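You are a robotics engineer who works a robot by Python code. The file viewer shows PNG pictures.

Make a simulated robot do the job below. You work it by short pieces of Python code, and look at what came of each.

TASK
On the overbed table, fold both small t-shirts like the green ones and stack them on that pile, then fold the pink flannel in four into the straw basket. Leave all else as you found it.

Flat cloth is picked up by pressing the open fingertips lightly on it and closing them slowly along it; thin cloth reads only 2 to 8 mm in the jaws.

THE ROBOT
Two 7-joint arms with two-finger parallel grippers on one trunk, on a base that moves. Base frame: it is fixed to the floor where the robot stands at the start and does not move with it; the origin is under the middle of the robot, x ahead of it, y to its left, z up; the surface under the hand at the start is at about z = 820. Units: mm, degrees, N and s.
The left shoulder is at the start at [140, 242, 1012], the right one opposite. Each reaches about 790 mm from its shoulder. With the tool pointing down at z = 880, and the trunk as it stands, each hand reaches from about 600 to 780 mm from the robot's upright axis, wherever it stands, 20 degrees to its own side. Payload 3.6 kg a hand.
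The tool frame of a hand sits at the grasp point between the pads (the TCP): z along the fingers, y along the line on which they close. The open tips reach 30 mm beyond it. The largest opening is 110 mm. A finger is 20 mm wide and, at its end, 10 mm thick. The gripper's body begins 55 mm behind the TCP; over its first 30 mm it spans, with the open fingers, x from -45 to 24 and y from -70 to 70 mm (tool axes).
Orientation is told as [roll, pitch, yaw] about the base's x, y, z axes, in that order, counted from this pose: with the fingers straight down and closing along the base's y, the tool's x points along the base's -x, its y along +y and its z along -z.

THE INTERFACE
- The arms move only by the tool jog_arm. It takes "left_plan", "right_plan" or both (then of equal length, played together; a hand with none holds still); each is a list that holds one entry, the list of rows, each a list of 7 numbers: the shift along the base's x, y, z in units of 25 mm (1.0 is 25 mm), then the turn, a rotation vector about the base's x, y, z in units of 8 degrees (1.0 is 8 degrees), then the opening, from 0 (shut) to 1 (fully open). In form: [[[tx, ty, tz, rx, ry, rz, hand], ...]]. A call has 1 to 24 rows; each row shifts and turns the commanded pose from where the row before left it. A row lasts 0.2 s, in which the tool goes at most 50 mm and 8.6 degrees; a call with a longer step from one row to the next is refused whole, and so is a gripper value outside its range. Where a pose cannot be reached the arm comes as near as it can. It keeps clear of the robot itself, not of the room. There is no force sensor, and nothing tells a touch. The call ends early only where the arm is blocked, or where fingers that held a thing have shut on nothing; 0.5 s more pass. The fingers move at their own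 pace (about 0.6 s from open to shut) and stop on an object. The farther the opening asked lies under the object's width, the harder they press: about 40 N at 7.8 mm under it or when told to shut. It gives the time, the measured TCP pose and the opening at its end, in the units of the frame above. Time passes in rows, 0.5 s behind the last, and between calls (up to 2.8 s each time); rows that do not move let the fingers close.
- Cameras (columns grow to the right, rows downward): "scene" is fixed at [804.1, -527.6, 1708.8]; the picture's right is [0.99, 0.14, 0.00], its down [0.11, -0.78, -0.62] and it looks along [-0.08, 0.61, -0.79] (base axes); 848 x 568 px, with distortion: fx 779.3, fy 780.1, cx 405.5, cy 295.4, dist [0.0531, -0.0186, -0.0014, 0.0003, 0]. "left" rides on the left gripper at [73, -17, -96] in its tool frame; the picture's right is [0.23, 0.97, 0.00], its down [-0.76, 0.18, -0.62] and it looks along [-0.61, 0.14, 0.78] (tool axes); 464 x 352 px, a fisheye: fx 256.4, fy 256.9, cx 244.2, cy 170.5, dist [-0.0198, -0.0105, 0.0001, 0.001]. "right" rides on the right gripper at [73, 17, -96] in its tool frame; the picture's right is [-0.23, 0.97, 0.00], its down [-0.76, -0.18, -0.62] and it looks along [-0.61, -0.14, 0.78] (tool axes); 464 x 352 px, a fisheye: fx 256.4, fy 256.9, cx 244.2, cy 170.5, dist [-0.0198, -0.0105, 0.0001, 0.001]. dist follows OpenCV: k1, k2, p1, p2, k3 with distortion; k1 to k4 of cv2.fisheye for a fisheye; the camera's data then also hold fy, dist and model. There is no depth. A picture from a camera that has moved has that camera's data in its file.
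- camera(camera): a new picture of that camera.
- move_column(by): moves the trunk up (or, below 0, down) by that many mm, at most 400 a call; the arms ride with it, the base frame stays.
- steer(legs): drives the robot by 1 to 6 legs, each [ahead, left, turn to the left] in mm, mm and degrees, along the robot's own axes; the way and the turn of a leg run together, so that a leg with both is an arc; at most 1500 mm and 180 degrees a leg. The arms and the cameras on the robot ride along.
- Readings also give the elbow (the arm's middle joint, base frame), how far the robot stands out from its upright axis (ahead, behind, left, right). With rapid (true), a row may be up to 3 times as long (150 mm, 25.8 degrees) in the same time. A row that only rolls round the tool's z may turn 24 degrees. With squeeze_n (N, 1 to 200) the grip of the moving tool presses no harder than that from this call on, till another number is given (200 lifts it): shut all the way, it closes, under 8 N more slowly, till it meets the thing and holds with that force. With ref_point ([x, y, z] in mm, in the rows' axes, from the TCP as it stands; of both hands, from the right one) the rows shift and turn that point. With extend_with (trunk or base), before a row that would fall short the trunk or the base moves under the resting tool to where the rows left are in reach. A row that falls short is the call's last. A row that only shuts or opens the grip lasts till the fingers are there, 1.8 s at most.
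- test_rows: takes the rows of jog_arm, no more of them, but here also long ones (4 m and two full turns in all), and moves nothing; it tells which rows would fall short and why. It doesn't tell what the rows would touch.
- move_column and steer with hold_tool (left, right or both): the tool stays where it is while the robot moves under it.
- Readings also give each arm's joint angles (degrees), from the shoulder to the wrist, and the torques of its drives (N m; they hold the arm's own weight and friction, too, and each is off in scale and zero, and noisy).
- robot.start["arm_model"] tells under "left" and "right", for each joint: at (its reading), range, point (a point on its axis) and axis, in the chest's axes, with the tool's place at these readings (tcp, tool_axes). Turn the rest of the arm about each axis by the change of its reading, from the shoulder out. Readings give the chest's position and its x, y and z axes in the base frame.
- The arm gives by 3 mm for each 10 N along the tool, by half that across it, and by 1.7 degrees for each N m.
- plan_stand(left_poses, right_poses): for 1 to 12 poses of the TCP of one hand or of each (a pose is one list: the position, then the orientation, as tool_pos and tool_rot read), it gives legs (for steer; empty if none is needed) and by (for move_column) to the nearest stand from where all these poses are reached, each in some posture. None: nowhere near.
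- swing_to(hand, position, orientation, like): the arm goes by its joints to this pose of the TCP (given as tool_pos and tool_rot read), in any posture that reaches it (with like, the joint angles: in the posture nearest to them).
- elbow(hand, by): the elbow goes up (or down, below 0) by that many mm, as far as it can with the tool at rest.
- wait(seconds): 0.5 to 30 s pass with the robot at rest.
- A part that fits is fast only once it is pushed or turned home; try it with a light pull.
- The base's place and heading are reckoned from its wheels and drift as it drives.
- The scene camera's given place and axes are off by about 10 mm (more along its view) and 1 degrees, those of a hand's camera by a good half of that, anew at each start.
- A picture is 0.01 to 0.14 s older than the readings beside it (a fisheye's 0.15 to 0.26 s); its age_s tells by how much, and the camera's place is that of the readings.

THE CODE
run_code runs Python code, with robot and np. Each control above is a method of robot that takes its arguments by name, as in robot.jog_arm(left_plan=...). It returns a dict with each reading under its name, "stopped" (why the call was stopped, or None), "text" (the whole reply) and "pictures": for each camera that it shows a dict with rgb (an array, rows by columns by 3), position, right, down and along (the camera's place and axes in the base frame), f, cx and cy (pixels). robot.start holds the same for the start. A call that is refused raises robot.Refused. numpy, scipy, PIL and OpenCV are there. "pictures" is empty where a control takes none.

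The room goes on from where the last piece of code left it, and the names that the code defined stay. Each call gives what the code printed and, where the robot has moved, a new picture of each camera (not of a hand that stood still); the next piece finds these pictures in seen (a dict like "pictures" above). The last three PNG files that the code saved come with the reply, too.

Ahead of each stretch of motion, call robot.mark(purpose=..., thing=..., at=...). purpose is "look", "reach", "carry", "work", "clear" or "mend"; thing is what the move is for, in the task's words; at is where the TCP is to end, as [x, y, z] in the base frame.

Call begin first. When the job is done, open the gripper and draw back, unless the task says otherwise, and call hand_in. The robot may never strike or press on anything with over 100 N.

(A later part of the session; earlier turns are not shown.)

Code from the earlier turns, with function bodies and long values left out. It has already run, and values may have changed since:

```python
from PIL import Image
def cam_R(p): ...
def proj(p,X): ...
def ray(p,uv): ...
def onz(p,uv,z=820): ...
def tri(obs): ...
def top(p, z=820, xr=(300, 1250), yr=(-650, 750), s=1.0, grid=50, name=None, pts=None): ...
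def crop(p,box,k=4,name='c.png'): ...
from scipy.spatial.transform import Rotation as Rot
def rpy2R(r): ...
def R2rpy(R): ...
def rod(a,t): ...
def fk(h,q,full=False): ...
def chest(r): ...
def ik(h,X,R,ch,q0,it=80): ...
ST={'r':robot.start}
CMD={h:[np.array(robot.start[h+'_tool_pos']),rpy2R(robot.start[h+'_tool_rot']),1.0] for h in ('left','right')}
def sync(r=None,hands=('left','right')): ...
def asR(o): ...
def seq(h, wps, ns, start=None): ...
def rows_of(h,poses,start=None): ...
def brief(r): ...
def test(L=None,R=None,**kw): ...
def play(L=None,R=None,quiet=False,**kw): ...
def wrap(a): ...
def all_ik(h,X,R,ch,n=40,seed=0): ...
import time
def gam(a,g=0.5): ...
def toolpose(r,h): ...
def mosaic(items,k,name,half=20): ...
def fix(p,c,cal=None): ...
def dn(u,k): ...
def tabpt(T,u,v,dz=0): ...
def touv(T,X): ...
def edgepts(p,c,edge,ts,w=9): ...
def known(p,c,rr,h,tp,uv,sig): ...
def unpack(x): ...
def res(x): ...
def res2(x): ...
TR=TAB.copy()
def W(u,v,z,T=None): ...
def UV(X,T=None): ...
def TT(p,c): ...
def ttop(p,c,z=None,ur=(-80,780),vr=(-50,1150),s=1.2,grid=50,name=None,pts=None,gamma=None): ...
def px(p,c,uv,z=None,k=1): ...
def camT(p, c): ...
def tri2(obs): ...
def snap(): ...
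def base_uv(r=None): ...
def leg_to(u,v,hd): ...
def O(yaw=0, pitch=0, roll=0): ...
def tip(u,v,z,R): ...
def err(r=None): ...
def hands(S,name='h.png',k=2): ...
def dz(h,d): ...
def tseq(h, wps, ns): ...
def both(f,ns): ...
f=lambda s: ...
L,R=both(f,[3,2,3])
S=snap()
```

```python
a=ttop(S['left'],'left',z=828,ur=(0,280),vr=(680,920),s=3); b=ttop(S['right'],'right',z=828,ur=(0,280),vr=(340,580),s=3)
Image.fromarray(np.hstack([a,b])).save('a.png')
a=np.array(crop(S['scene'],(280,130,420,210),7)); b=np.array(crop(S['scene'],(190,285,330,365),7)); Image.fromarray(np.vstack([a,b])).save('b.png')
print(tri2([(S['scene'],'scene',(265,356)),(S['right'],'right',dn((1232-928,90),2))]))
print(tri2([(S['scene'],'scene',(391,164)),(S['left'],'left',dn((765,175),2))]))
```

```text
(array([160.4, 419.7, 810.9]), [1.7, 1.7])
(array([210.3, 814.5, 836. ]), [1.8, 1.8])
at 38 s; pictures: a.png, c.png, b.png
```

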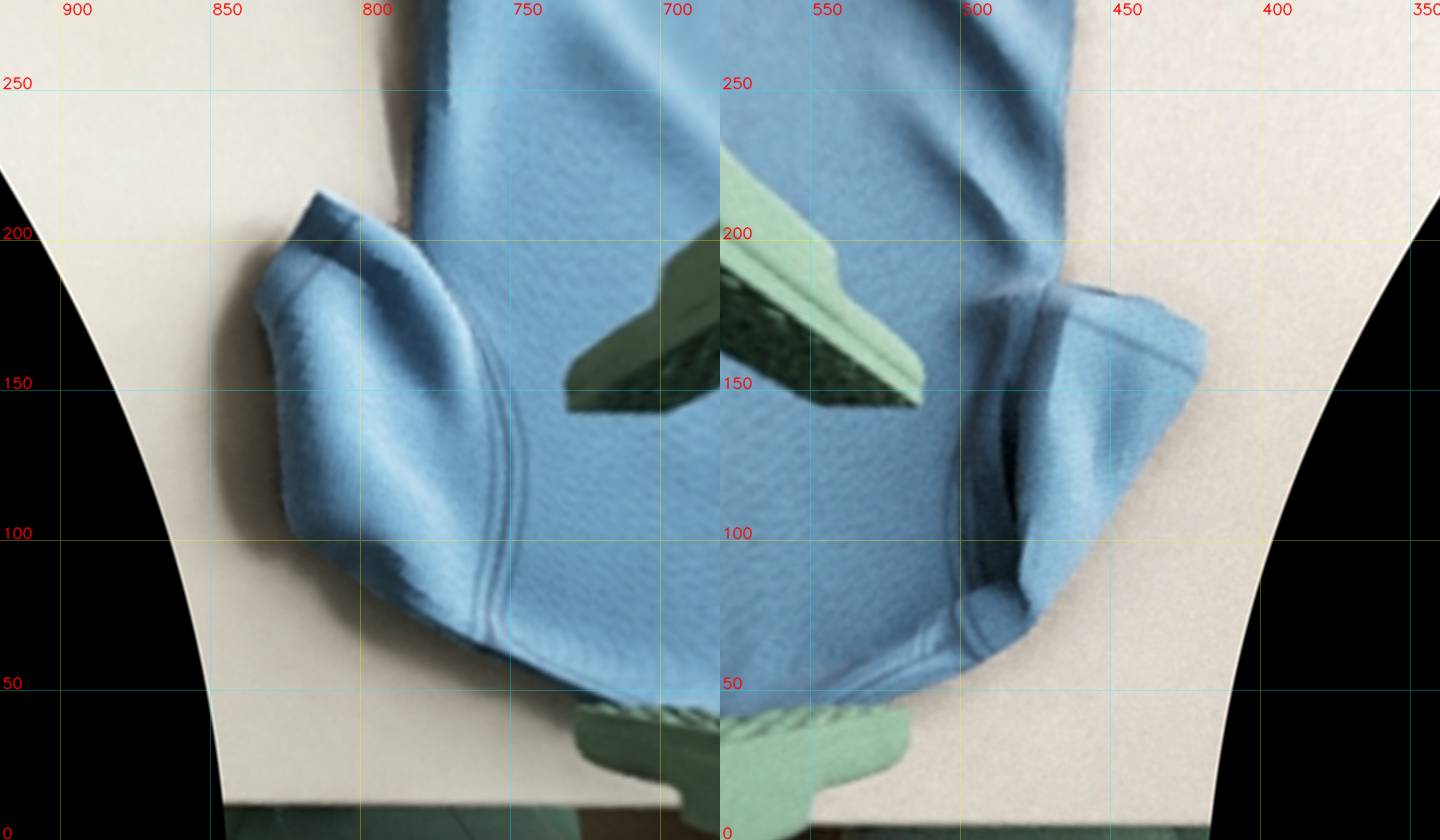

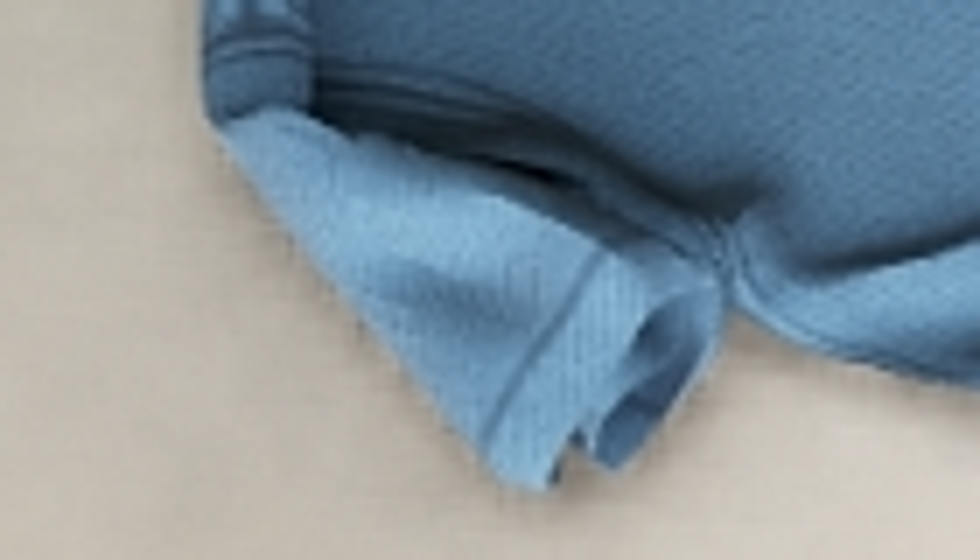

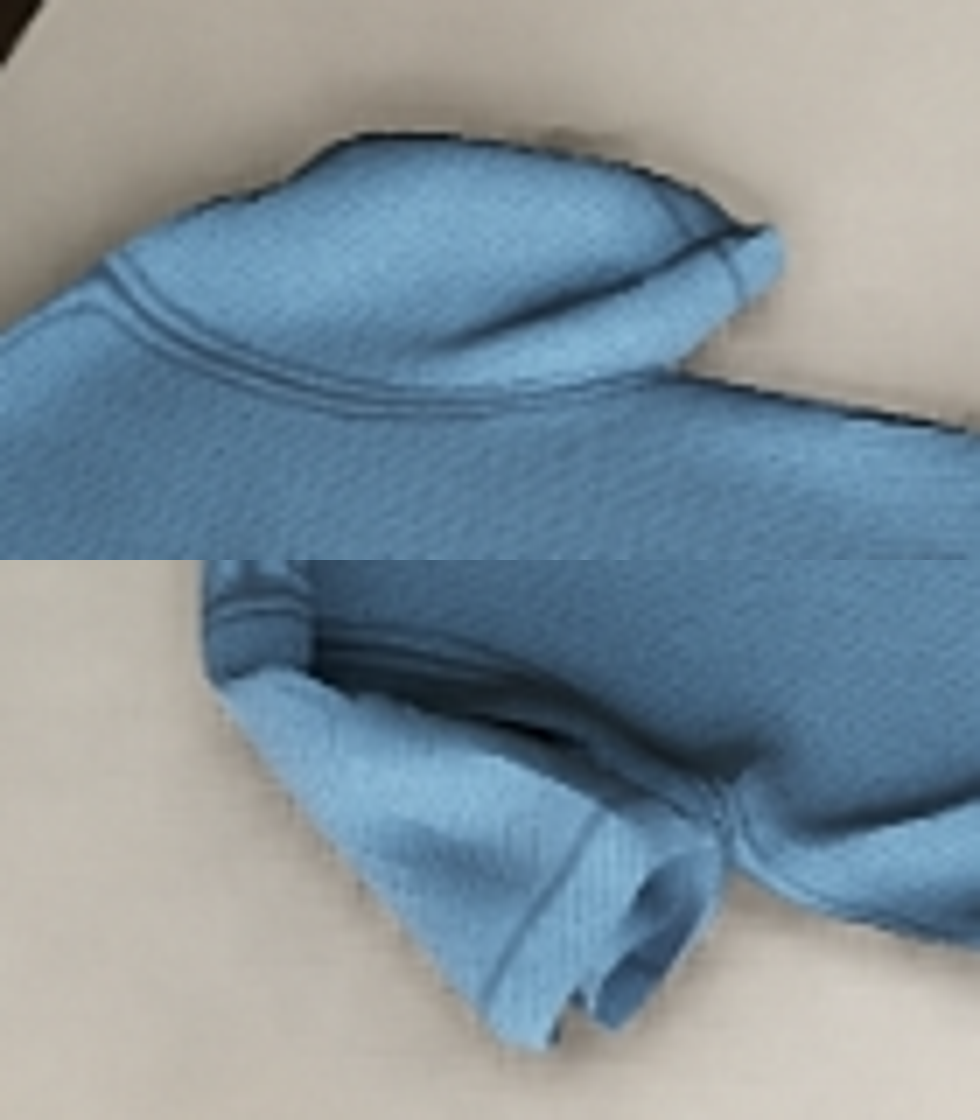

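```python
def xf(poses,stand):
    # poses as they would lie, relative to the robot, if it stood at 'stand' (u,v,heading)
    b=ST['r']['robot x, y, heading']; Rz=Rot.from_euler('z',b[2]-(stand[2]+TR[2]),degrees=True).as_matrix(); o=W(stand[0],stand[1],0); c=np.array([b[0],b[1],0.])
    return [(Rz@(p-o)+c,Rz@R,g) for p,R,g in poses]
def tp(u,v,z,R,g): return (W(u,v,z)-30*R[:,2],R,g/110.)
def foldkeys(a,b,R,h=0.8,n=4,g=0):
    a=np.array(a,float); b=np.array(b,float); rad=np.linalg.norm((b-a)[:2])/2
    return [tp(*((a+b)/2-(b-a)/2*np.cos(t))[:2],a[2]+(b[2]-a[2])*t/np.pi+h*rad*np.sin(t),R,g) for t in np.linspace(0,np.pi,n+1)]
def trial(stand,pf,pn,side):
    Rf=O(0,pf); Rn=O(0,pn)
    if side=='R':
        F=[tp(420,465,900,Rf,55),tp(420,465,820,Rf,55)]+foldkeys((420,492,820),(425,590,830),Rf); N=[tp(135,430,900,Rn,55),tp(135,430,820,Rn,55)]+foldkeys((125,395,830),(125,680,832),Rn)
    else:
        F=[tp(415,780,900,Rf,55),tp(415,780,820,Rf,55)]+foldkeys((415,752,820),(420,660,830),Rf); N=[tp(135,825,900,Rn,55),tp(135,825,820,Rn,55)]+foldkeys((135,800,820),(135,620,835),Rn)
    N=xf(N,stand); F=xf(F,stand)
    pre=(np.array(CMD['left'][0]),CMD['left'][1],.5)
    return test([pre]+N,[F[0]]+F)
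t0=time.time()
for st in [(-277,641,0),(-280,560,15),(-280,500,25),(-280,440,30),(-280,400,25),(-290,500,35),(-300,420,40)]:
    for side,pf in (('R',20),('L',35)):
        print(st,side,trial(st,pf,0,side)[:330])
print(time.time()-t0)
```

```text
(-277, 641, 0) R left hand would fall short: row 2, 3, 4, 5 (row 2: joint 2 at its end (1 is at the shoulder); short by 15.0 mm and 4.0 degrees; another posture of the arm reaches the last pose; with extend_with the robot looks for a place from which the rows are in reach)
(-277, 641, 0) L every row is in reach
(-280, 560, 15) R left hand would fall short: row 2, 3, 4, 5 (row 2: joint 2 at its end (1 is at the shoulder); short by 36.0 mm and 7.0 degrees; another posture of the arm reaches the last pose; with extend_with the robot looks for a place from which the rows are in reach)
(-280, 560, 15) L every row is in reach
(-280, 500, 25) R left hand would fall short: row 2, 3, 4, 5, 6 (row 2: joint 2 at its end (1 is at the shoulder); short by 44.0 mm and 8.0 degrees; another posture of the arm reaches the last pose; with extend_with the robot looks for a place from which the rows are in reach)
(-280, 500, 25) L every row is in reach
(-280, 440, 30) R left hand would fall short: row 2, 3, 4, 5 (row 2: joint 2 at its end (1 is at the shoulder); short by 21.0 mm and 3.0 degrees; another posture of the arm reaches the last pose; with extend_with the robot looks for a place from which the rows are in reach)
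(-280, 440, 30) L every row is in reach
(-280, 400, 25) R every row is in reach
(-280, 400, 25) L right hand would fall short: row 1, 2, 3, 4, 5 (row 1: joint 2 at its end (1 is at the shoulder); short by 34.0 mm and 9.0 degrees; another posture of the arm reaches the last pose; with extend_with the robot looks for a place from which the rows are in reach)
(-290, 500, 35) R left hand would fall short: row 2, 3, 4, 5, 6 (row 2: joint 2 at its end (1 is at the shoulder); short by 110.0 mm and 13.0 degrees; another posture of the arm reaches the last pose; with extend_with the robot looks for a place from which the rows are in reach)
(-290, 500, 35) L every row is in reach
(-300, 420, 40) R left hand would fall short: row 2, 3, 4, 5, 6 (row 2: joint 2 at its end (1 is at the shoulder); short by 77.0 mm and 10.0 degrees; another posture of the arm reaches the last pose; with extend_with the robot looks for a place from which the rows are in reach)
(-300, 420, 40) L every row is in reach
2.3203816413879395
at 38 s; pictures: scene
```

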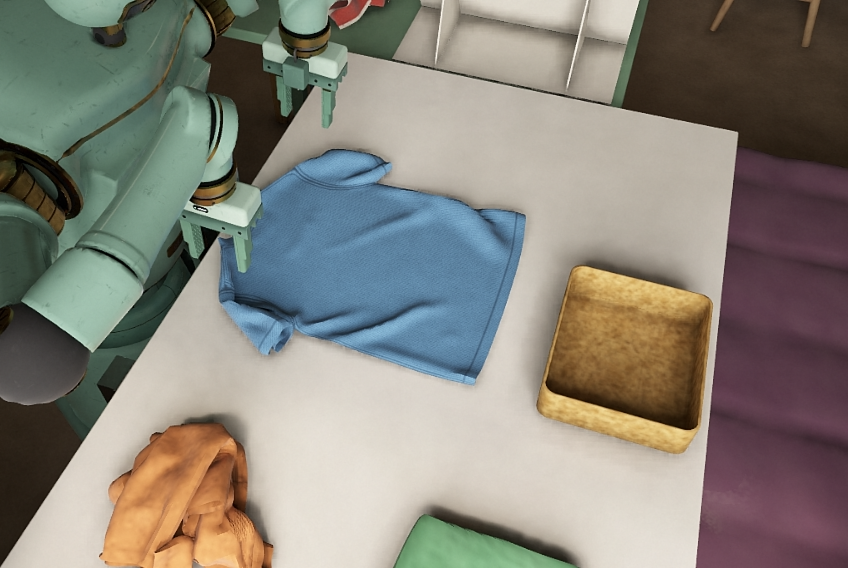

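```python
def segd(a,b,c,d):
    s=np.linspace(0,1,15); A=a+s[:,None]*(b-a); B=c+s[:,None]*(d-c); return np.linalg.norm(A[:,None]-B[None],axis=2).min()
def caps(h,q,ch):
    X,Rt,pts,axs=fk(h,q,True); w=lambda p: ch[1]@p+ch[0]; X=w(X); Rt=ch[1]@Rt; pts=[w(p) for p in pts]; t=lambda a: X+Rt@np.array(a,float); sy=-17 if h=='left' else 17
    return [(pts[1],pts[3],52),(pts[3],pts[5],50),(pts[5],t([0,0,-120]),55),(t([-5,-50,-85]),t([-5,50,-85]),40),(t([0,0,-55]),t([0,0,25]),20),(t([73,sy,-105]),t([40,0,-140]),25)]
def clear(L,R,verbose=False):
    ch=chest(ST['r']); q={h:np.array(ST['r'][h+'_joint angles']) for h in ('left','right')}; out=[]
    n=len(L or R)
    for i in range(n):
        for h,Sq in (('left',L),('right',R)):
            if Sq: q[h],e=ik(h,Sq[i][0]-[0,0,3],Sq[i][1],ch,q[h])
        A=caps('left',q['left'],ch); B=caps('right',q['right'],ch)
        out.append(int(min(segd(a,b,c,d)-r1-r2 for a,b,r1 in A for c,d,r2 in B)))
    return out
for pf in (10,15,20,25,30):
    F=seq('right',[tp(415,780,900,O(0,pf),55)[:2]+(55,)],[1]); 
    print('far R',pf,test(R=F+[tp(415,780,822,O(0,pf),55)])[:150]); 
    F=seq('left',[tp(420,465,900,O(0,pf),55)[:2]+(55,)],[1]); 
    print('far L',pf,test(L=F+[tp(420,465,822,O(0,pf),55)])[:150])
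```

```text
far R 10 right hand would fall short: row 1, 2 (row 1: joint 2 at its end (1 is at the shoulder); short by 52.0 mm and 10.0 degrees; no clear posture reaches t
far L 10 left hand would fall short: row 1, 2 (row 1: joint 2 at its end (1 is at the shoulder); short by 80.0 mm and 16.0 degrees; no clear posture reaches th
far R 15 right hand would fall short: row 1, 2 (row 1: joint 2 at its end (1 is at the shoulder); short by 37.0 mm and 8.0 degrees; no clear posture reaches th
far L 15 left hand would fall short: row 1, 2 (row 1: joint 2 at its end (1 is at the shoulder); short by 66.0 mm and 13.0 degrees; no clear posture reaches th
far R 20 right hand would fall short: row 1, 2 (row 1: joint 2 at its end (1 is at the shoulder); short by 23.0 mm and 5.0 degrees; the last pose is in reach w
far L 20 left hand would fall short: row 1, 2 (row 1: joint 2 at its end (1 is at the shoulder); short by 53.0 mm and 10.0 degrees; no clear posture reaches th
far R 25 right hand would fall short: row 1, 2 (row 1: joint 2 at its end (1 is at the shoulder); short by 11.0 mm and 2.0 degrees; the last pose is in reach w
far L 25 left hand would fall short: row 1, 2 (row 1: joint 2 at its end (1 is at the shoulder); short by 40.0 mm and 8.0 degrees; no clear posture reaches the
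far R 30 every row is in reach
far L 30 left hand would fall short: row 1, 2 (row 1: joint 2 at its end (1 is at the shoulder); short by 29.0 mm and 6.0 degrees; no clear posture reaches the
at 38 s; pictures: scene
```

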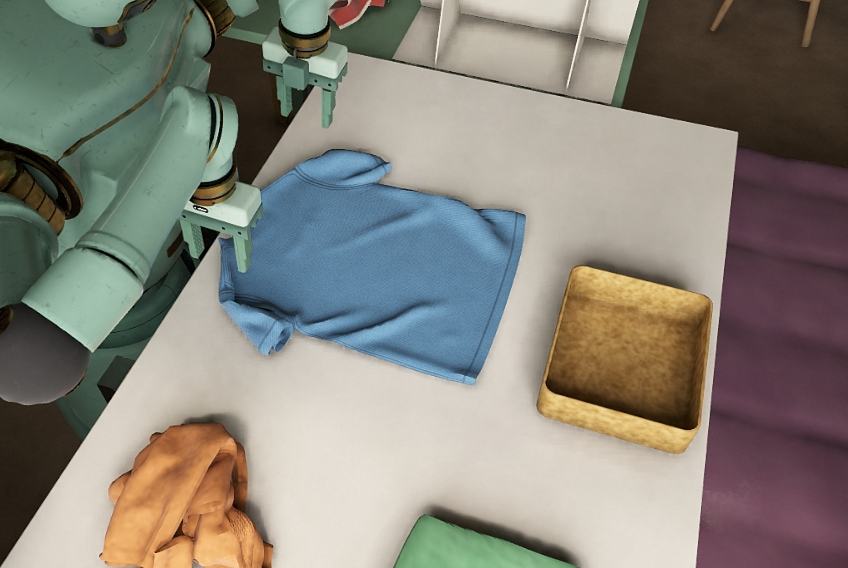

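```python
Rf=O(0,32); Rn=O(0,0)
L=tseq('left',[(120,822,890,O(-10,0),55),(125,822,858,Rn,55)],[11,2]); R=tseq('right',[(330,600,930,O(40,15),55),(422,772,880,O(4,32),55),(428,777,850,Rf,55)],[6,5,2])
L2=[tp(125,822,818,Rn,55),tp(125,797,818,Rn,0)]+foldkeys((125,797,820),(120,627,835),O(0,10)); R2=[tp(428,777,823,Rf,55),tp(428,751,823,Rf,0)]+foldkeys((428,751,825),(433,680,836),Rf)
print(test(L+L2,R+R2)); print(clear(L+L2,R+R2))
```

```text
every row is in reach
[178, 159, 142, 131, 128, 134, 126, 114, 100, 88, 76, 71, 68, 73, 77, 86, 79, 64, 54, 61]
at 38 s; pictures: scene
```

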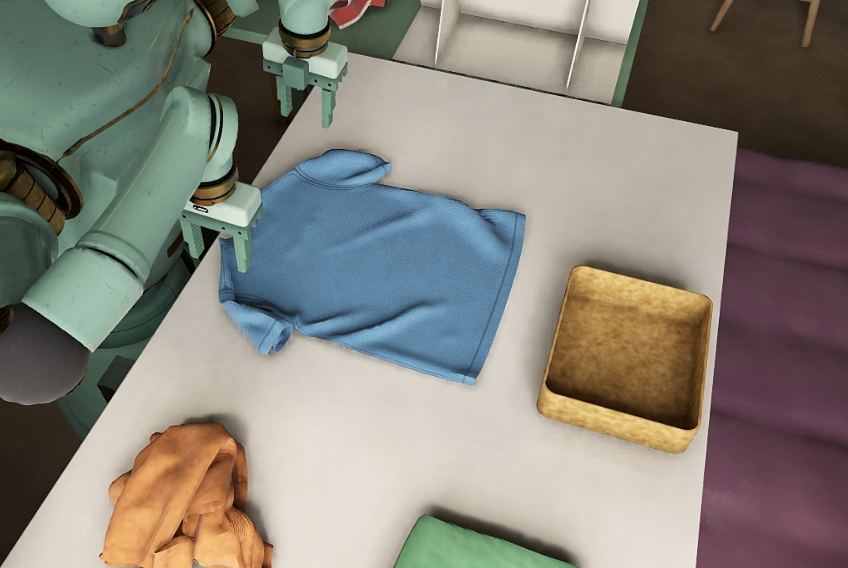

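```python
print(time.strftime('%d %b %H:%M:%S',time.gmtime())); brief(ST['r'])
Rf=O(0,32); Rn=O(0,0)
L=tseq('left',[(120,822,890,O(-10,0),55),(125,822,858,Rn,55)],[11,2]); R=tseq('right',[(330,600,930,O(40,15),55),(422,772,880,O(4,32),55),(428,777,850,Rf,55)],[6,5,2])
robot.mark(purpose='reach',thing='blue t-shirt',at=tip(428,777,823,Rf).tolist())
r=play(L,R); S=snap(); hands(S,'a.png')
a=ttop(S['left'],'left',z=828,ur=(40,280),vr=(700,920),s=3,pts=[(125,795),(125,850)]); b=ttop(S['right'],'right',z=823,ur=(280,520),vr=(660,880),s=3,pts=[(420,750),(420,805)])
Image.fromarray(np.hstack([a,b])).save('b.png')
```

```text
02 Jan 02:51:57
t 38.1 stopped None base [144.1, 324.5, -10.3] trunk [-132.0, 632.0]
  left [530.8, 393.6, 959.8] [-4.2, 0.1, -99.9] w 55.0 q [133.9, 40.8, -84.8, 132.6, 159.0, -113.1, 40.9] elb [585.1, 676.1, 1118.9]
  right [479.7, 98.3, 960.2] [4.0, 0.0, 80.1] w 55.0 q [132.1, 46.8, -82.8, 134.4, 161.2, -117.6, 39.7] elb [415.9, -180.1, 1105.0]
Traceback (most recent call last):
  File "code29", line 6, in <module>
    r=play(L,R); S=snap(); hands(S,'a.png')
  File "code5", line 41, in play
    r=robot.jog_arm(**a,**kw); ST['r']=r; LOG.append(r)
Refused: row 1 steps farther than a row can; nothing moved
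at 38 s; pictures: scene
```

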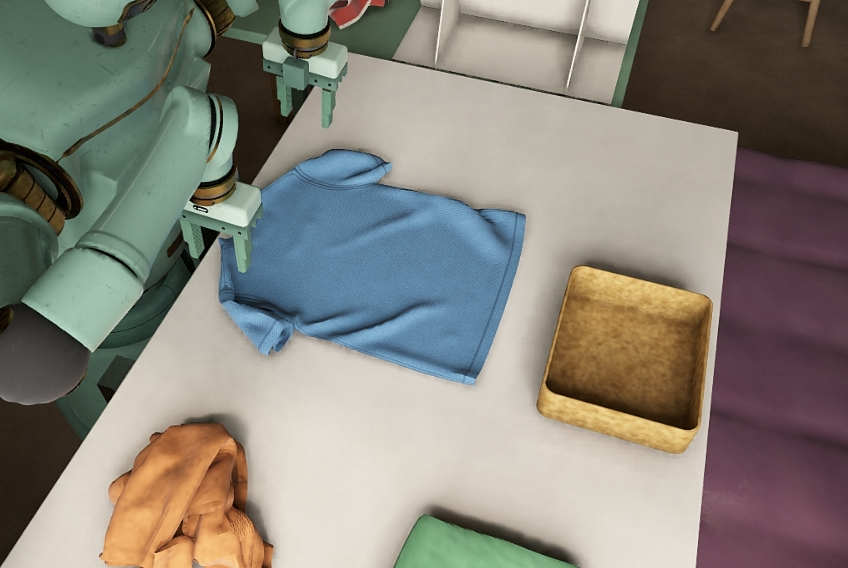

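```python
def counts(wl,wr,speed=42,nmin=None):
    m=len(wl or wr); ns=[1]*m; sp=np.broadcast_to(speed,(m,))
    for h,w in (('left',wl),('right',wr)):
        if not w: continue
        p,R,g=CMD[h]; p=p+30*R[:,2]
        for i,(u,v,z,R1,g1) in enumerate(w):
            p1=W(u,v,z); ang=np.degrees(Rot.from_matrix(R1@R.T).magnitude())
            ns[i]=max(ns[i],int(np.ceil(np.linalg.norm(p1-p)/sp[i]-1e-6)),int(np.ceil(ang/8.4-1e-6))); p,R=p1,R1
    if nmin is not None: ns=[max(a,b) for a,b in zip(ns,np.broadcast_to(nmin,(m,)))]
    return ns
def plan(wl=None,wr=None,speed=42,nmin=None):
    ns=counts(wl,wr,speed,nmin)
    return (tseq('left',wl,ns) if wl else None),(tseq('right',wr,ns) if wr else None)
L,R=plan([(105,800,915,O(-45,0),55),(120,822,885,O(-5,0),55),(125,822,858,Rn,55)],[(310,600,925,O(45,15),55),(422,772,880,O(4,31),55),(428,777,850,Rf,55)],speed=[44,42,20])
print(len(L),test(L,R),clear(L,R))
robot.mark(purpose='reach',thing='blue t-shirt',at=tip(428,777,823,Rf).tolist())
r=play(L,R); S=snap(); hands(S,'a.png')
a=ttop(S['left'],'left',z=828,ur=(40,280),vr=(700,920),s=3,pts=[(125,795),(125,850)]); b=ttop(S['right'],'right',z=823,ur=(280,520),vr=(660,880),s=3,pts=[(420,750),(420,805)])
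Image.fromarray(np.hstack([a,b])).save('b.png')
```

```text
14 every row is in reach [178, 160, 142, 129, 123, 124, 118, 113, 102, 93, 87, 76, 72, 68]
t 41.4 stopped None base [144.1, 324.5, -10.3] trunk [-132.0, 632.0]
  left [571.4, 434.9, 888.4] [0.2, 0.4, -10.0] w 55.0 q [141.3, 49.4, -109.4, 137.1, 136.8, -95.3, 111.3] elb [557.1, 719.0, 1120.0]
  right [846.3, 341.5, 876.0] [-0.3, -32.2, -9.6] w 55.0 q [116.5, -22.6, -99.3, 38.0, 99.3, -85.9, 89.5] elb [538.1, 158.1, 1038.2]
at 41 s; pictures: scene, right, left, a.png, b.png
```

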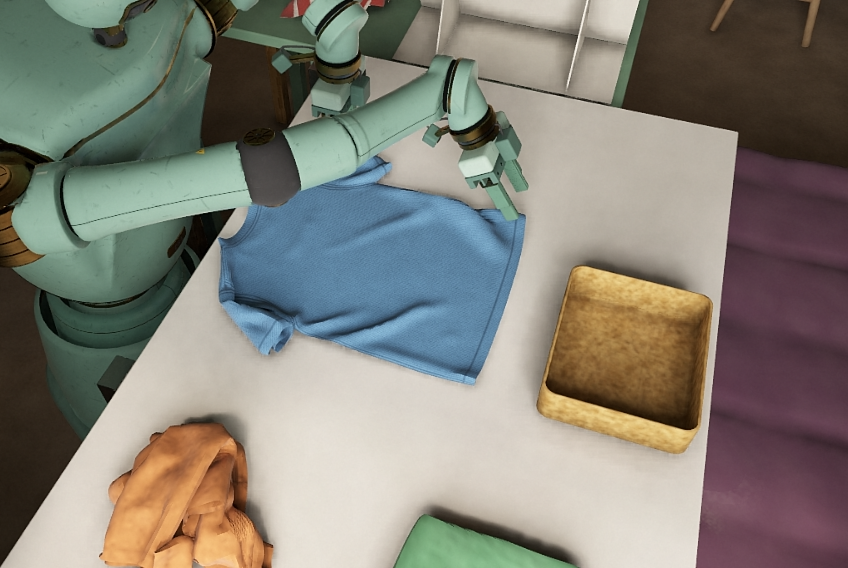

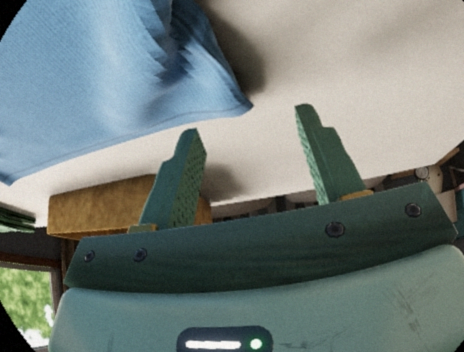

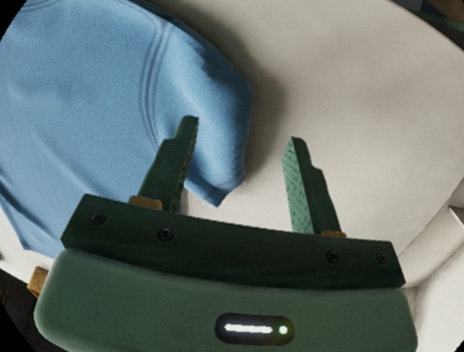

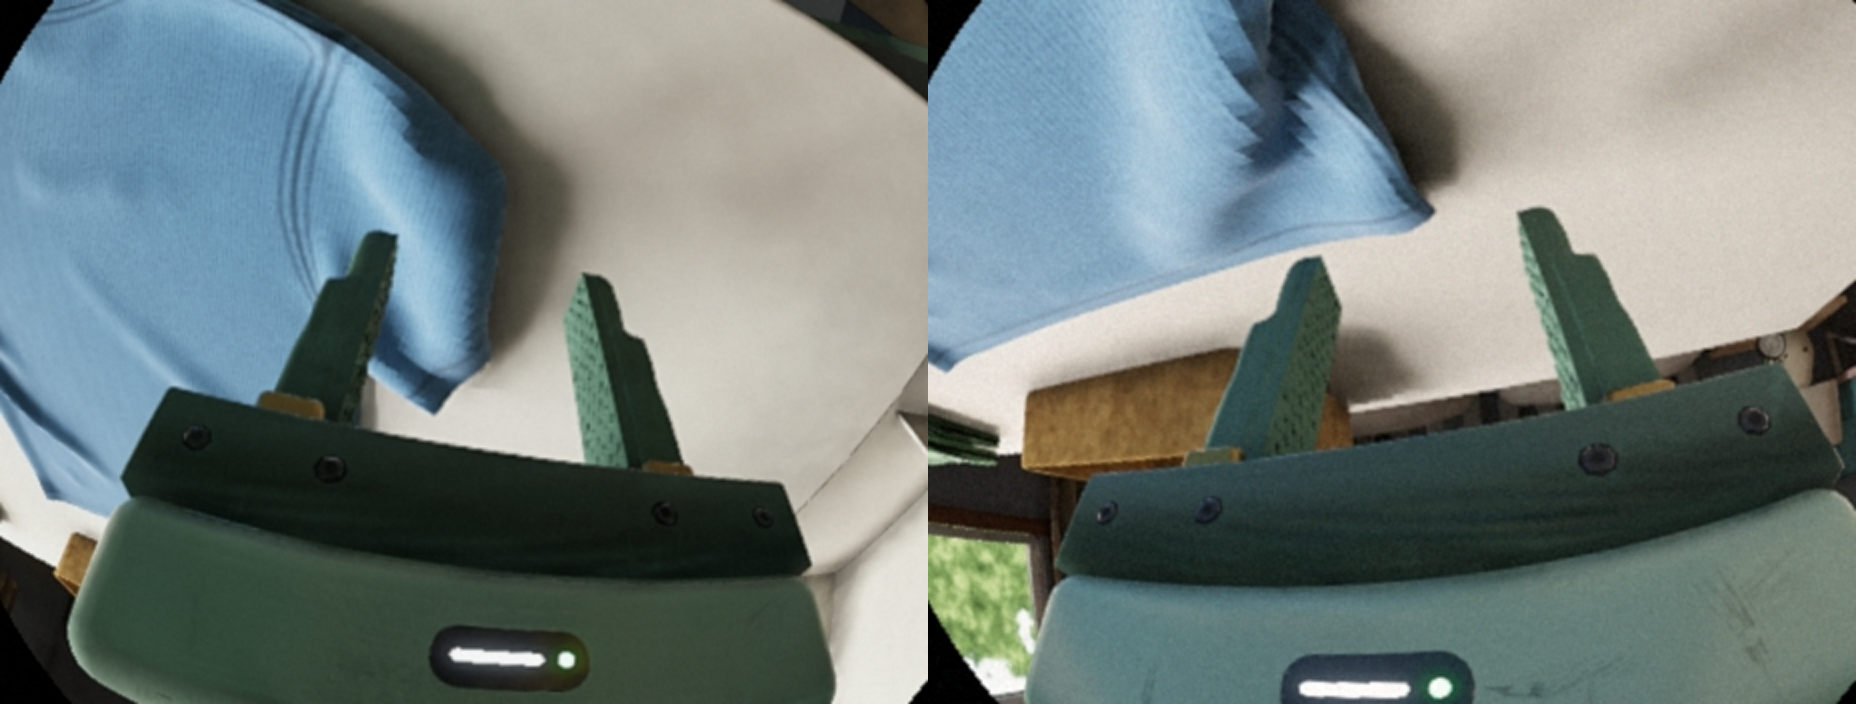

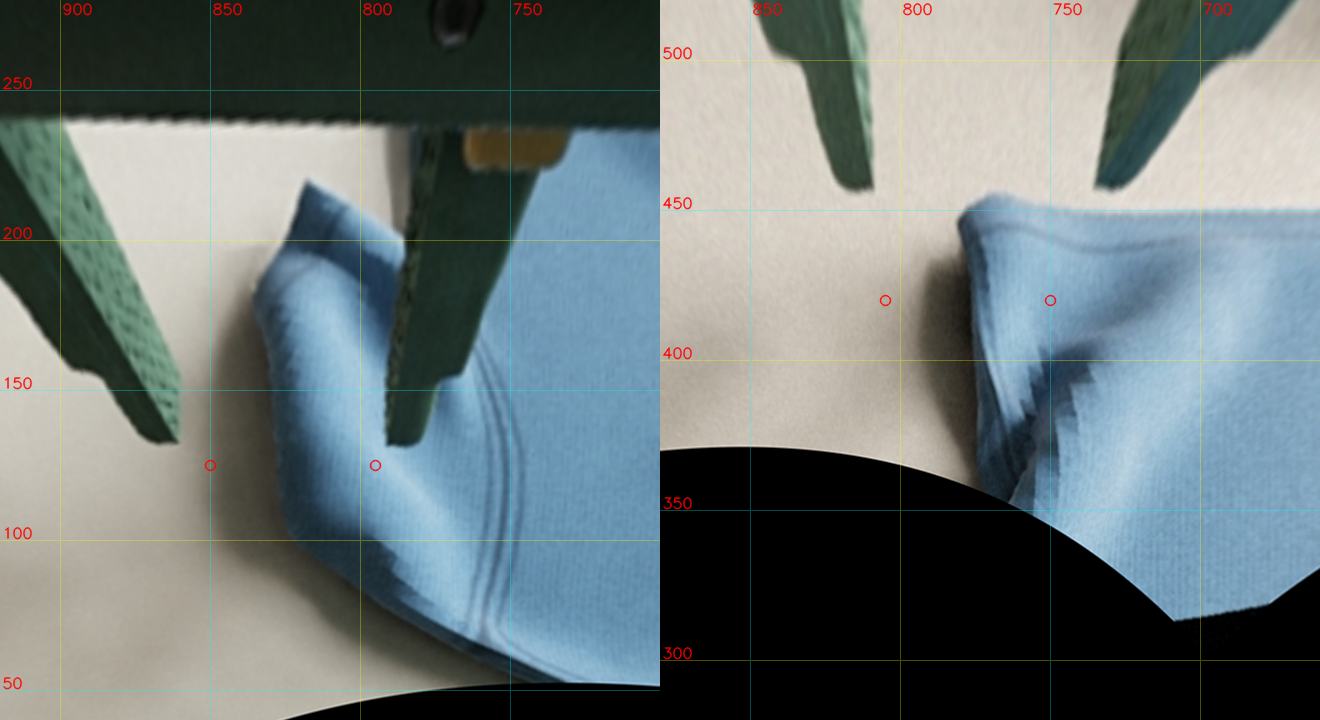

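```python
L,R=plan([(125,823,830,Rn,55),(125,823,817.5,Rn,55)],[(430,772,835,Rf,55),(430,772,822.5,Rf,55)],speed=[30,13])
r=play(L,R,quiet=True); err()
```

```text
left cmd z 847.5 meas-cmd [-0.14  0.11  4.4 ] tq [7.31, -1.5, 3.0, 0.57, 0.28, 0.13, -0.07] w 54.9
   right cmd z 847.9 meas-cmd [-0.91  0.57  2.26] tq [12.46, 0.71, 4.01, -0.82, 0.29, 0.24, 0.11] w 55.0
at 42 s; pictures: scene, right, left
```

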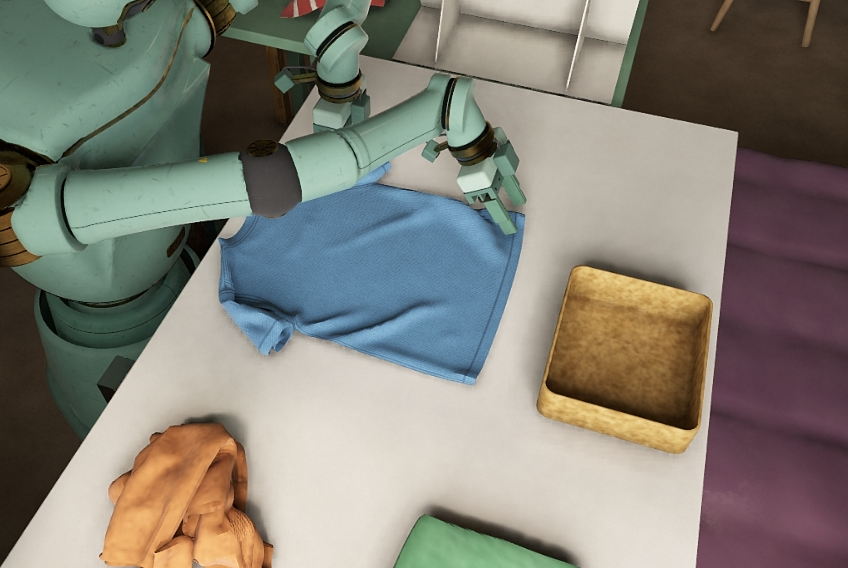

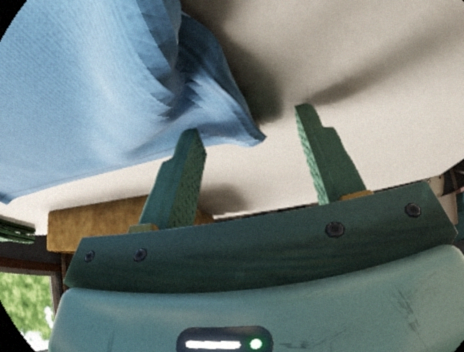

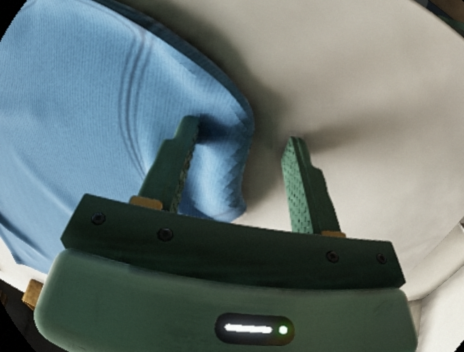

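```python
L,R=plan([(125,799,819.5,Rn,0),(125,799,819.5,Rn,0)],[(430,748,823,Rf,0),(430,748,823,Rf,0)],nmin=[6,1])
r=play(L,R,quiet=True); err(); S=snap(); hands(S,'a.png')
```

```text
left cmd z 849.5 meas-cmd [-0.64  0.56  2.5 ] tq [7.91, -1.53, 3.47, -0.83, -0.11, 0.2, -0.01] w 4.0
   right cmd z 848.4 meas-cmd [-0.91  1.62  2.06] tq [13.03, 1.67, 4.48, -1.12, -0.03, -0.13, -0.02] w 3.1
at 44 s; pictures: scene, right, left, a.png
```

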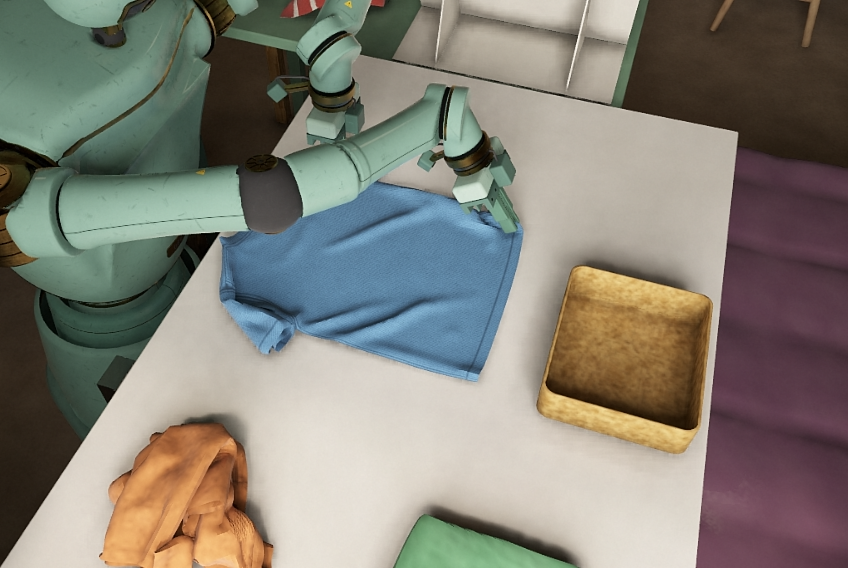

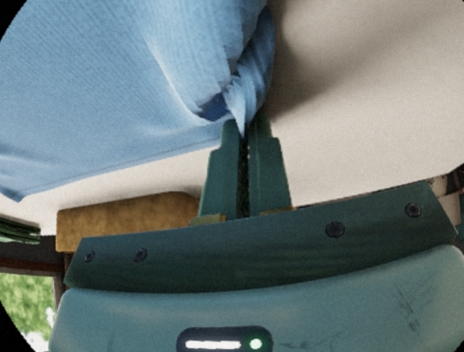

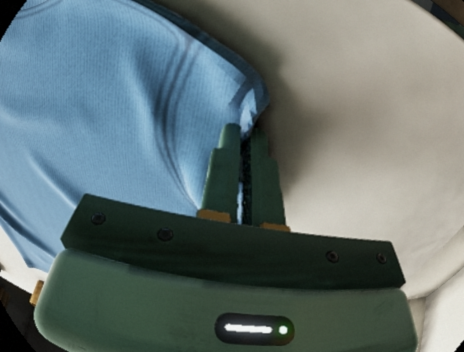

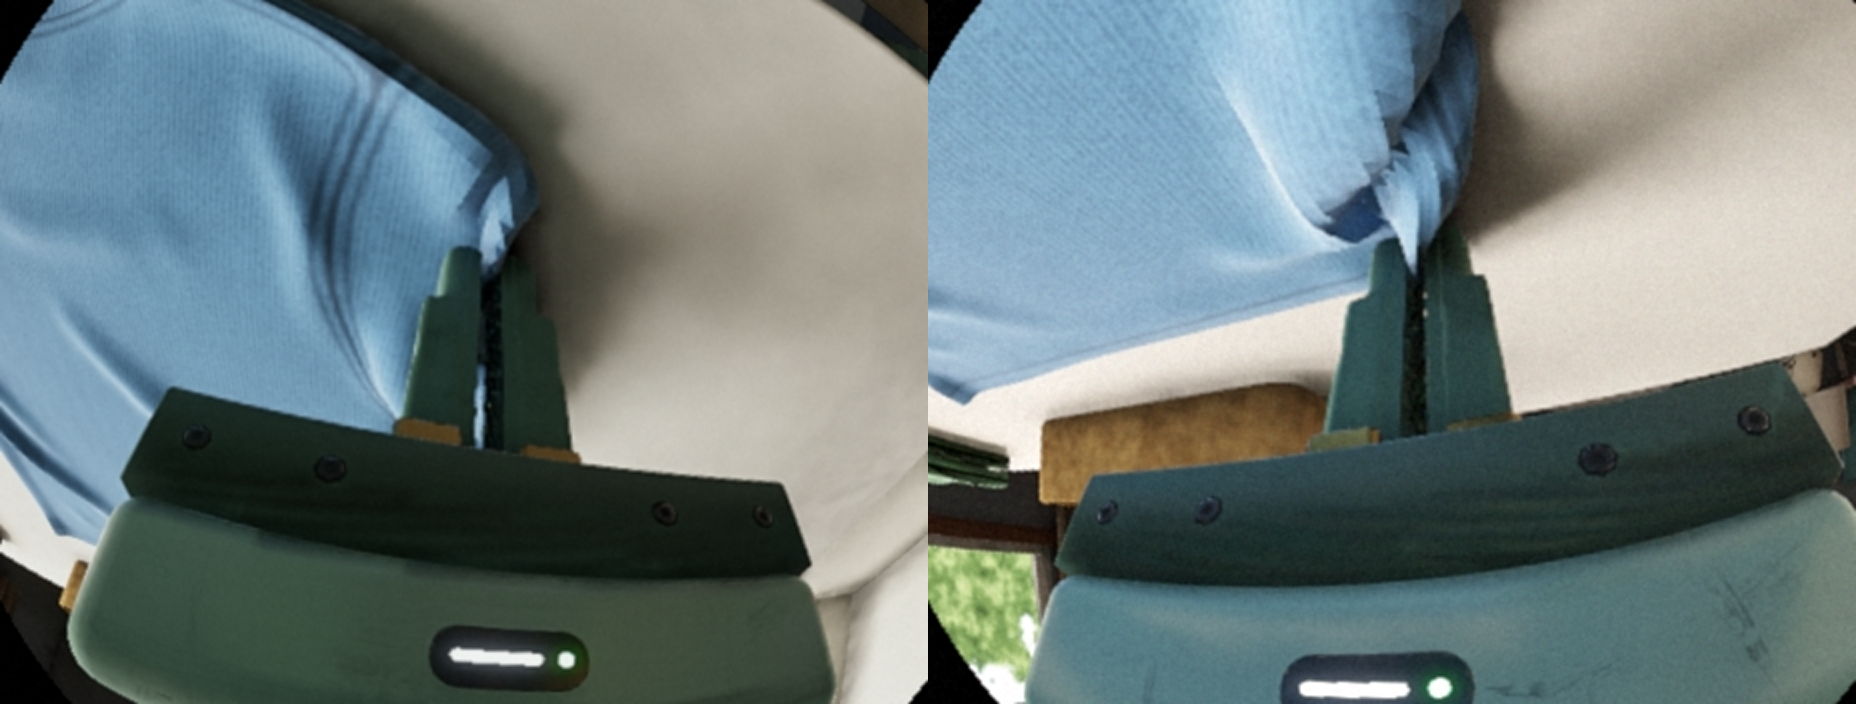

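```python
Rn2=O(0,8)
wl=[(119,800,850,Rn,0),(117,770,885,O(0,2),0),(117,715,898,O(0,5),0),(117,660,875,O(0,7),0),(117,632,842,Rn2,0)]
wr=[(437,749,845,Rf,0),(439,738,860,Rf,0),(439,715,866,Rf,0),(439,694,856,Rf,0),(439,682,841,Rf,0)]
L,R=plan(wl,wr,speed=28); print(len(L),test(L,R),clear(L,R))
robot.mark(purpose='work',thing='blue t-shirt',at=L[-1][0].tolist())
r=play(L,R); S=snap(); hands(S,'a.png'); ttop(S['scene'],'scene',ur=(-50,550),vr=(300,950),s=1.8,name='c.png');
```

```text
12 every row is in reach [85, 85, 79, 74, 70, 67, 64, 62, 61, 60, 63, 66]
t 46.9 stopped None base [144.1, 324.5, -10.3] trunk [-132.0, 632.0]
  left [526.6, 249.3, 871.4] [0.2, -8.0, -9.6] w 4.0 q [140.2, 7.7, -105.1, 123.3, 126.5, -81.3, 133.9] elb [597.0, 503.0, 1164.2]
  right [840.3, 246.3, 867.1] [-0.3, -31.9, -9.7] w 3.1 q [117.9, -2.0, -101.0, 64.0, 96.7, -84.8, 95.6] elb [551.1, 47.0, 1051.0]
at 47 s; pictures: scene, right, left, a.png, c.png
```

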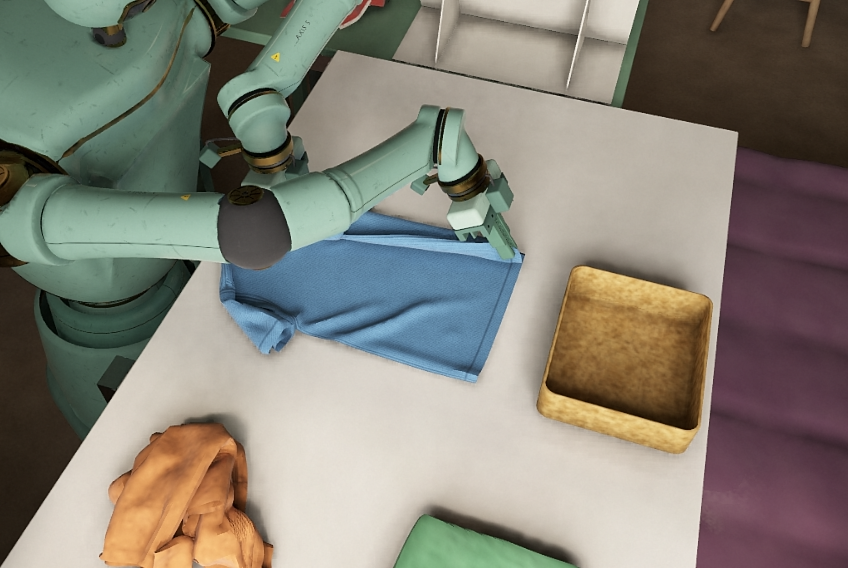

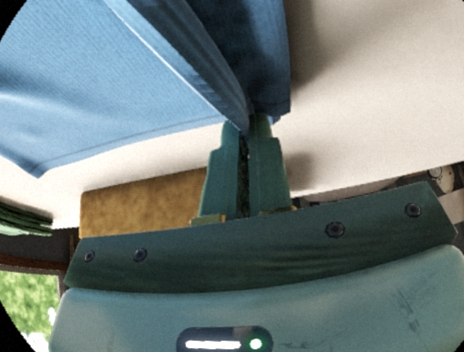

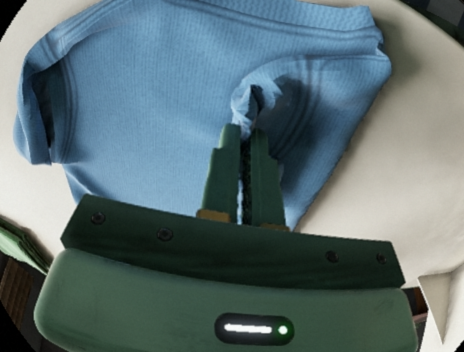

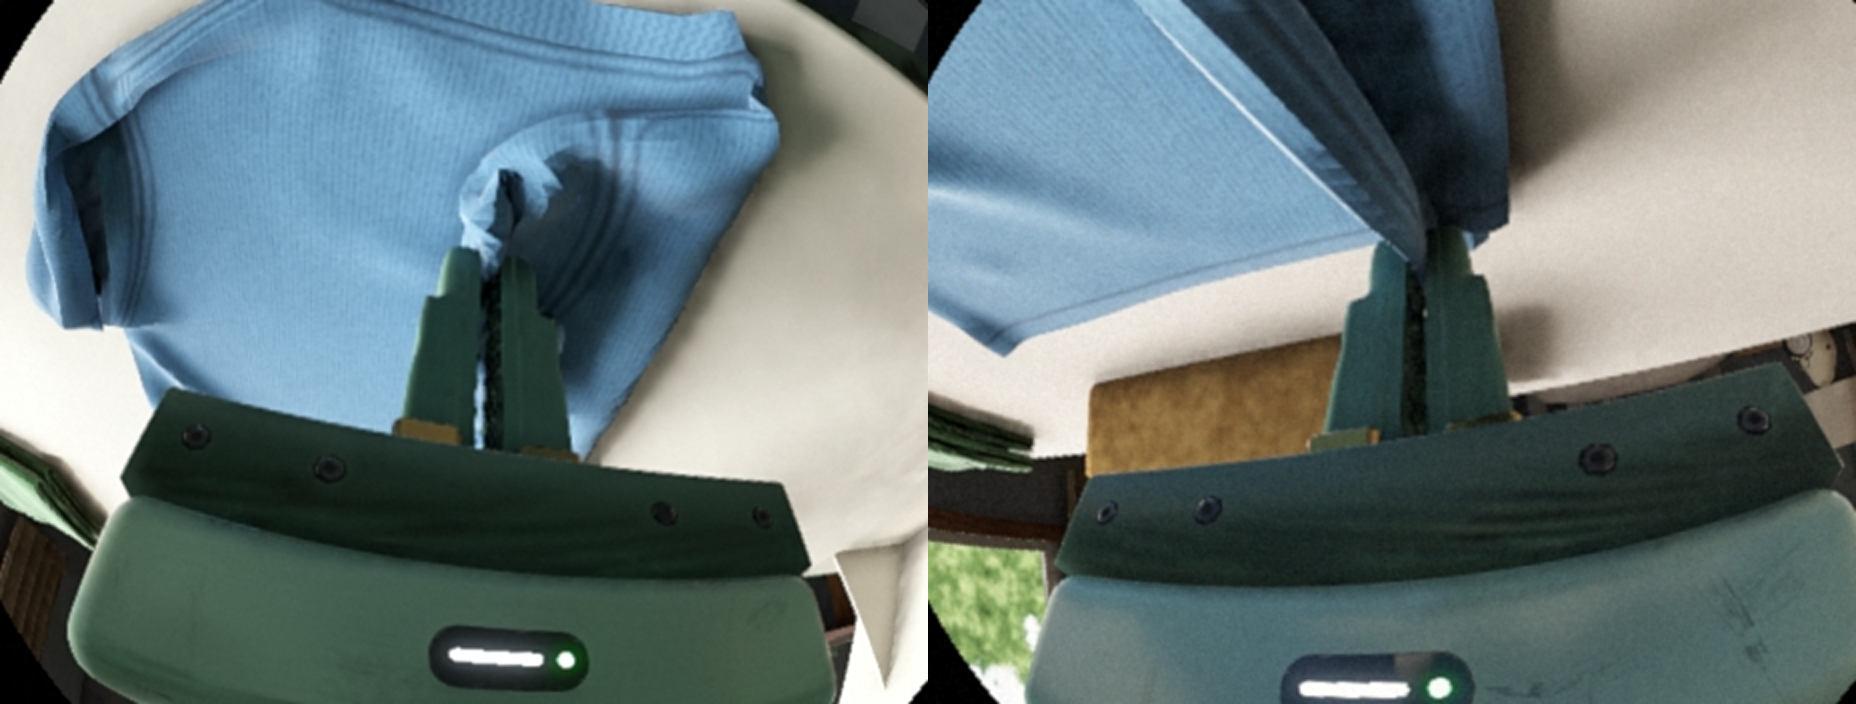

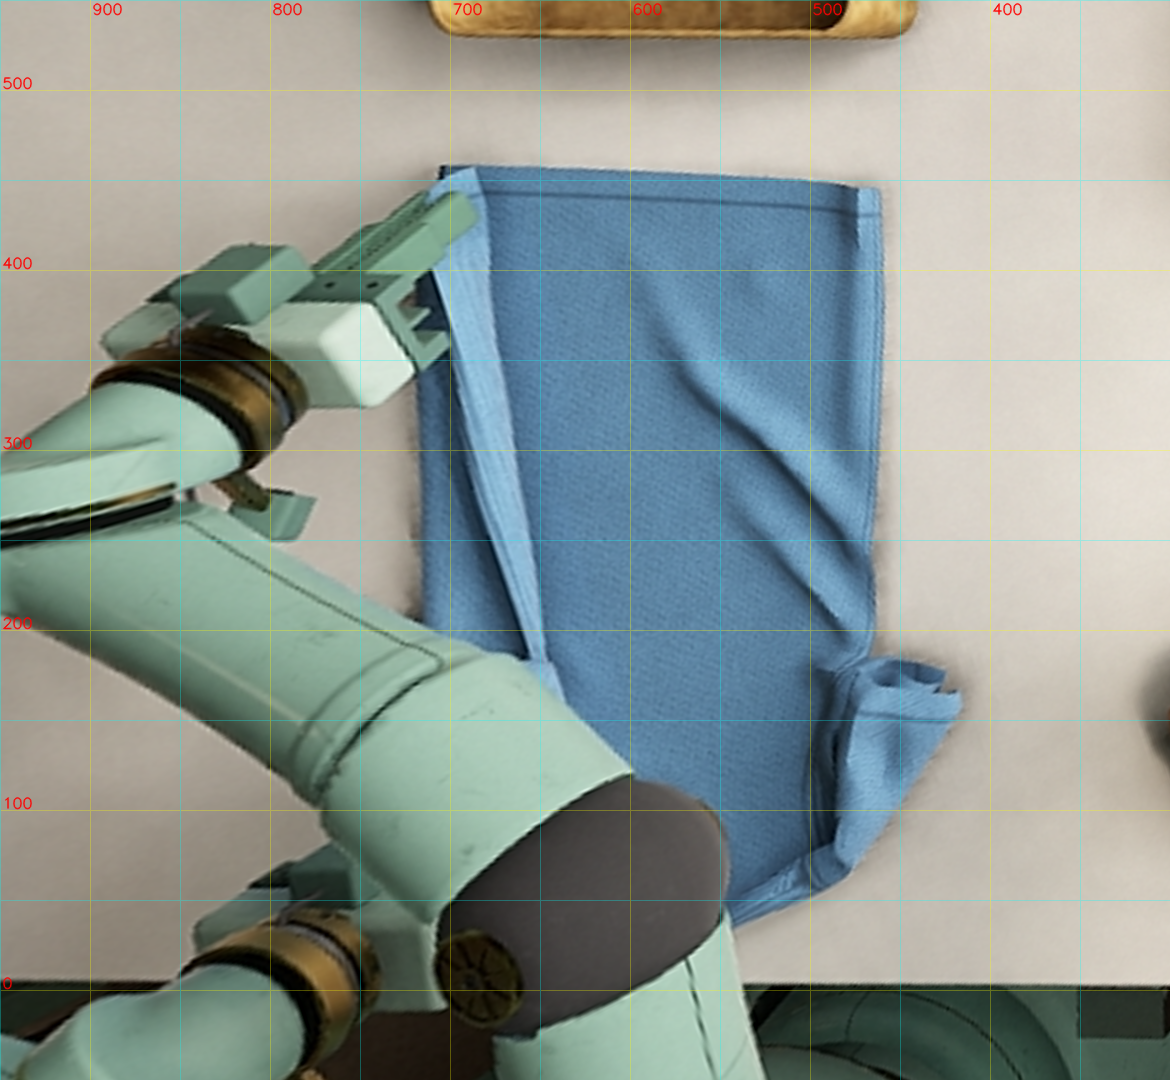

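```python
a=ttop(S['left'],'left',z=826,ur=(-20,260),vr=(480,780),s=3); b=ttop(S['right'],'right',z=826,ur=(230,510),vr=(560,780),s=3)
Image.fromarray(np.hstack([a,b])).save('b.png')
```

```text
at 47 s; pictures: b.png
```

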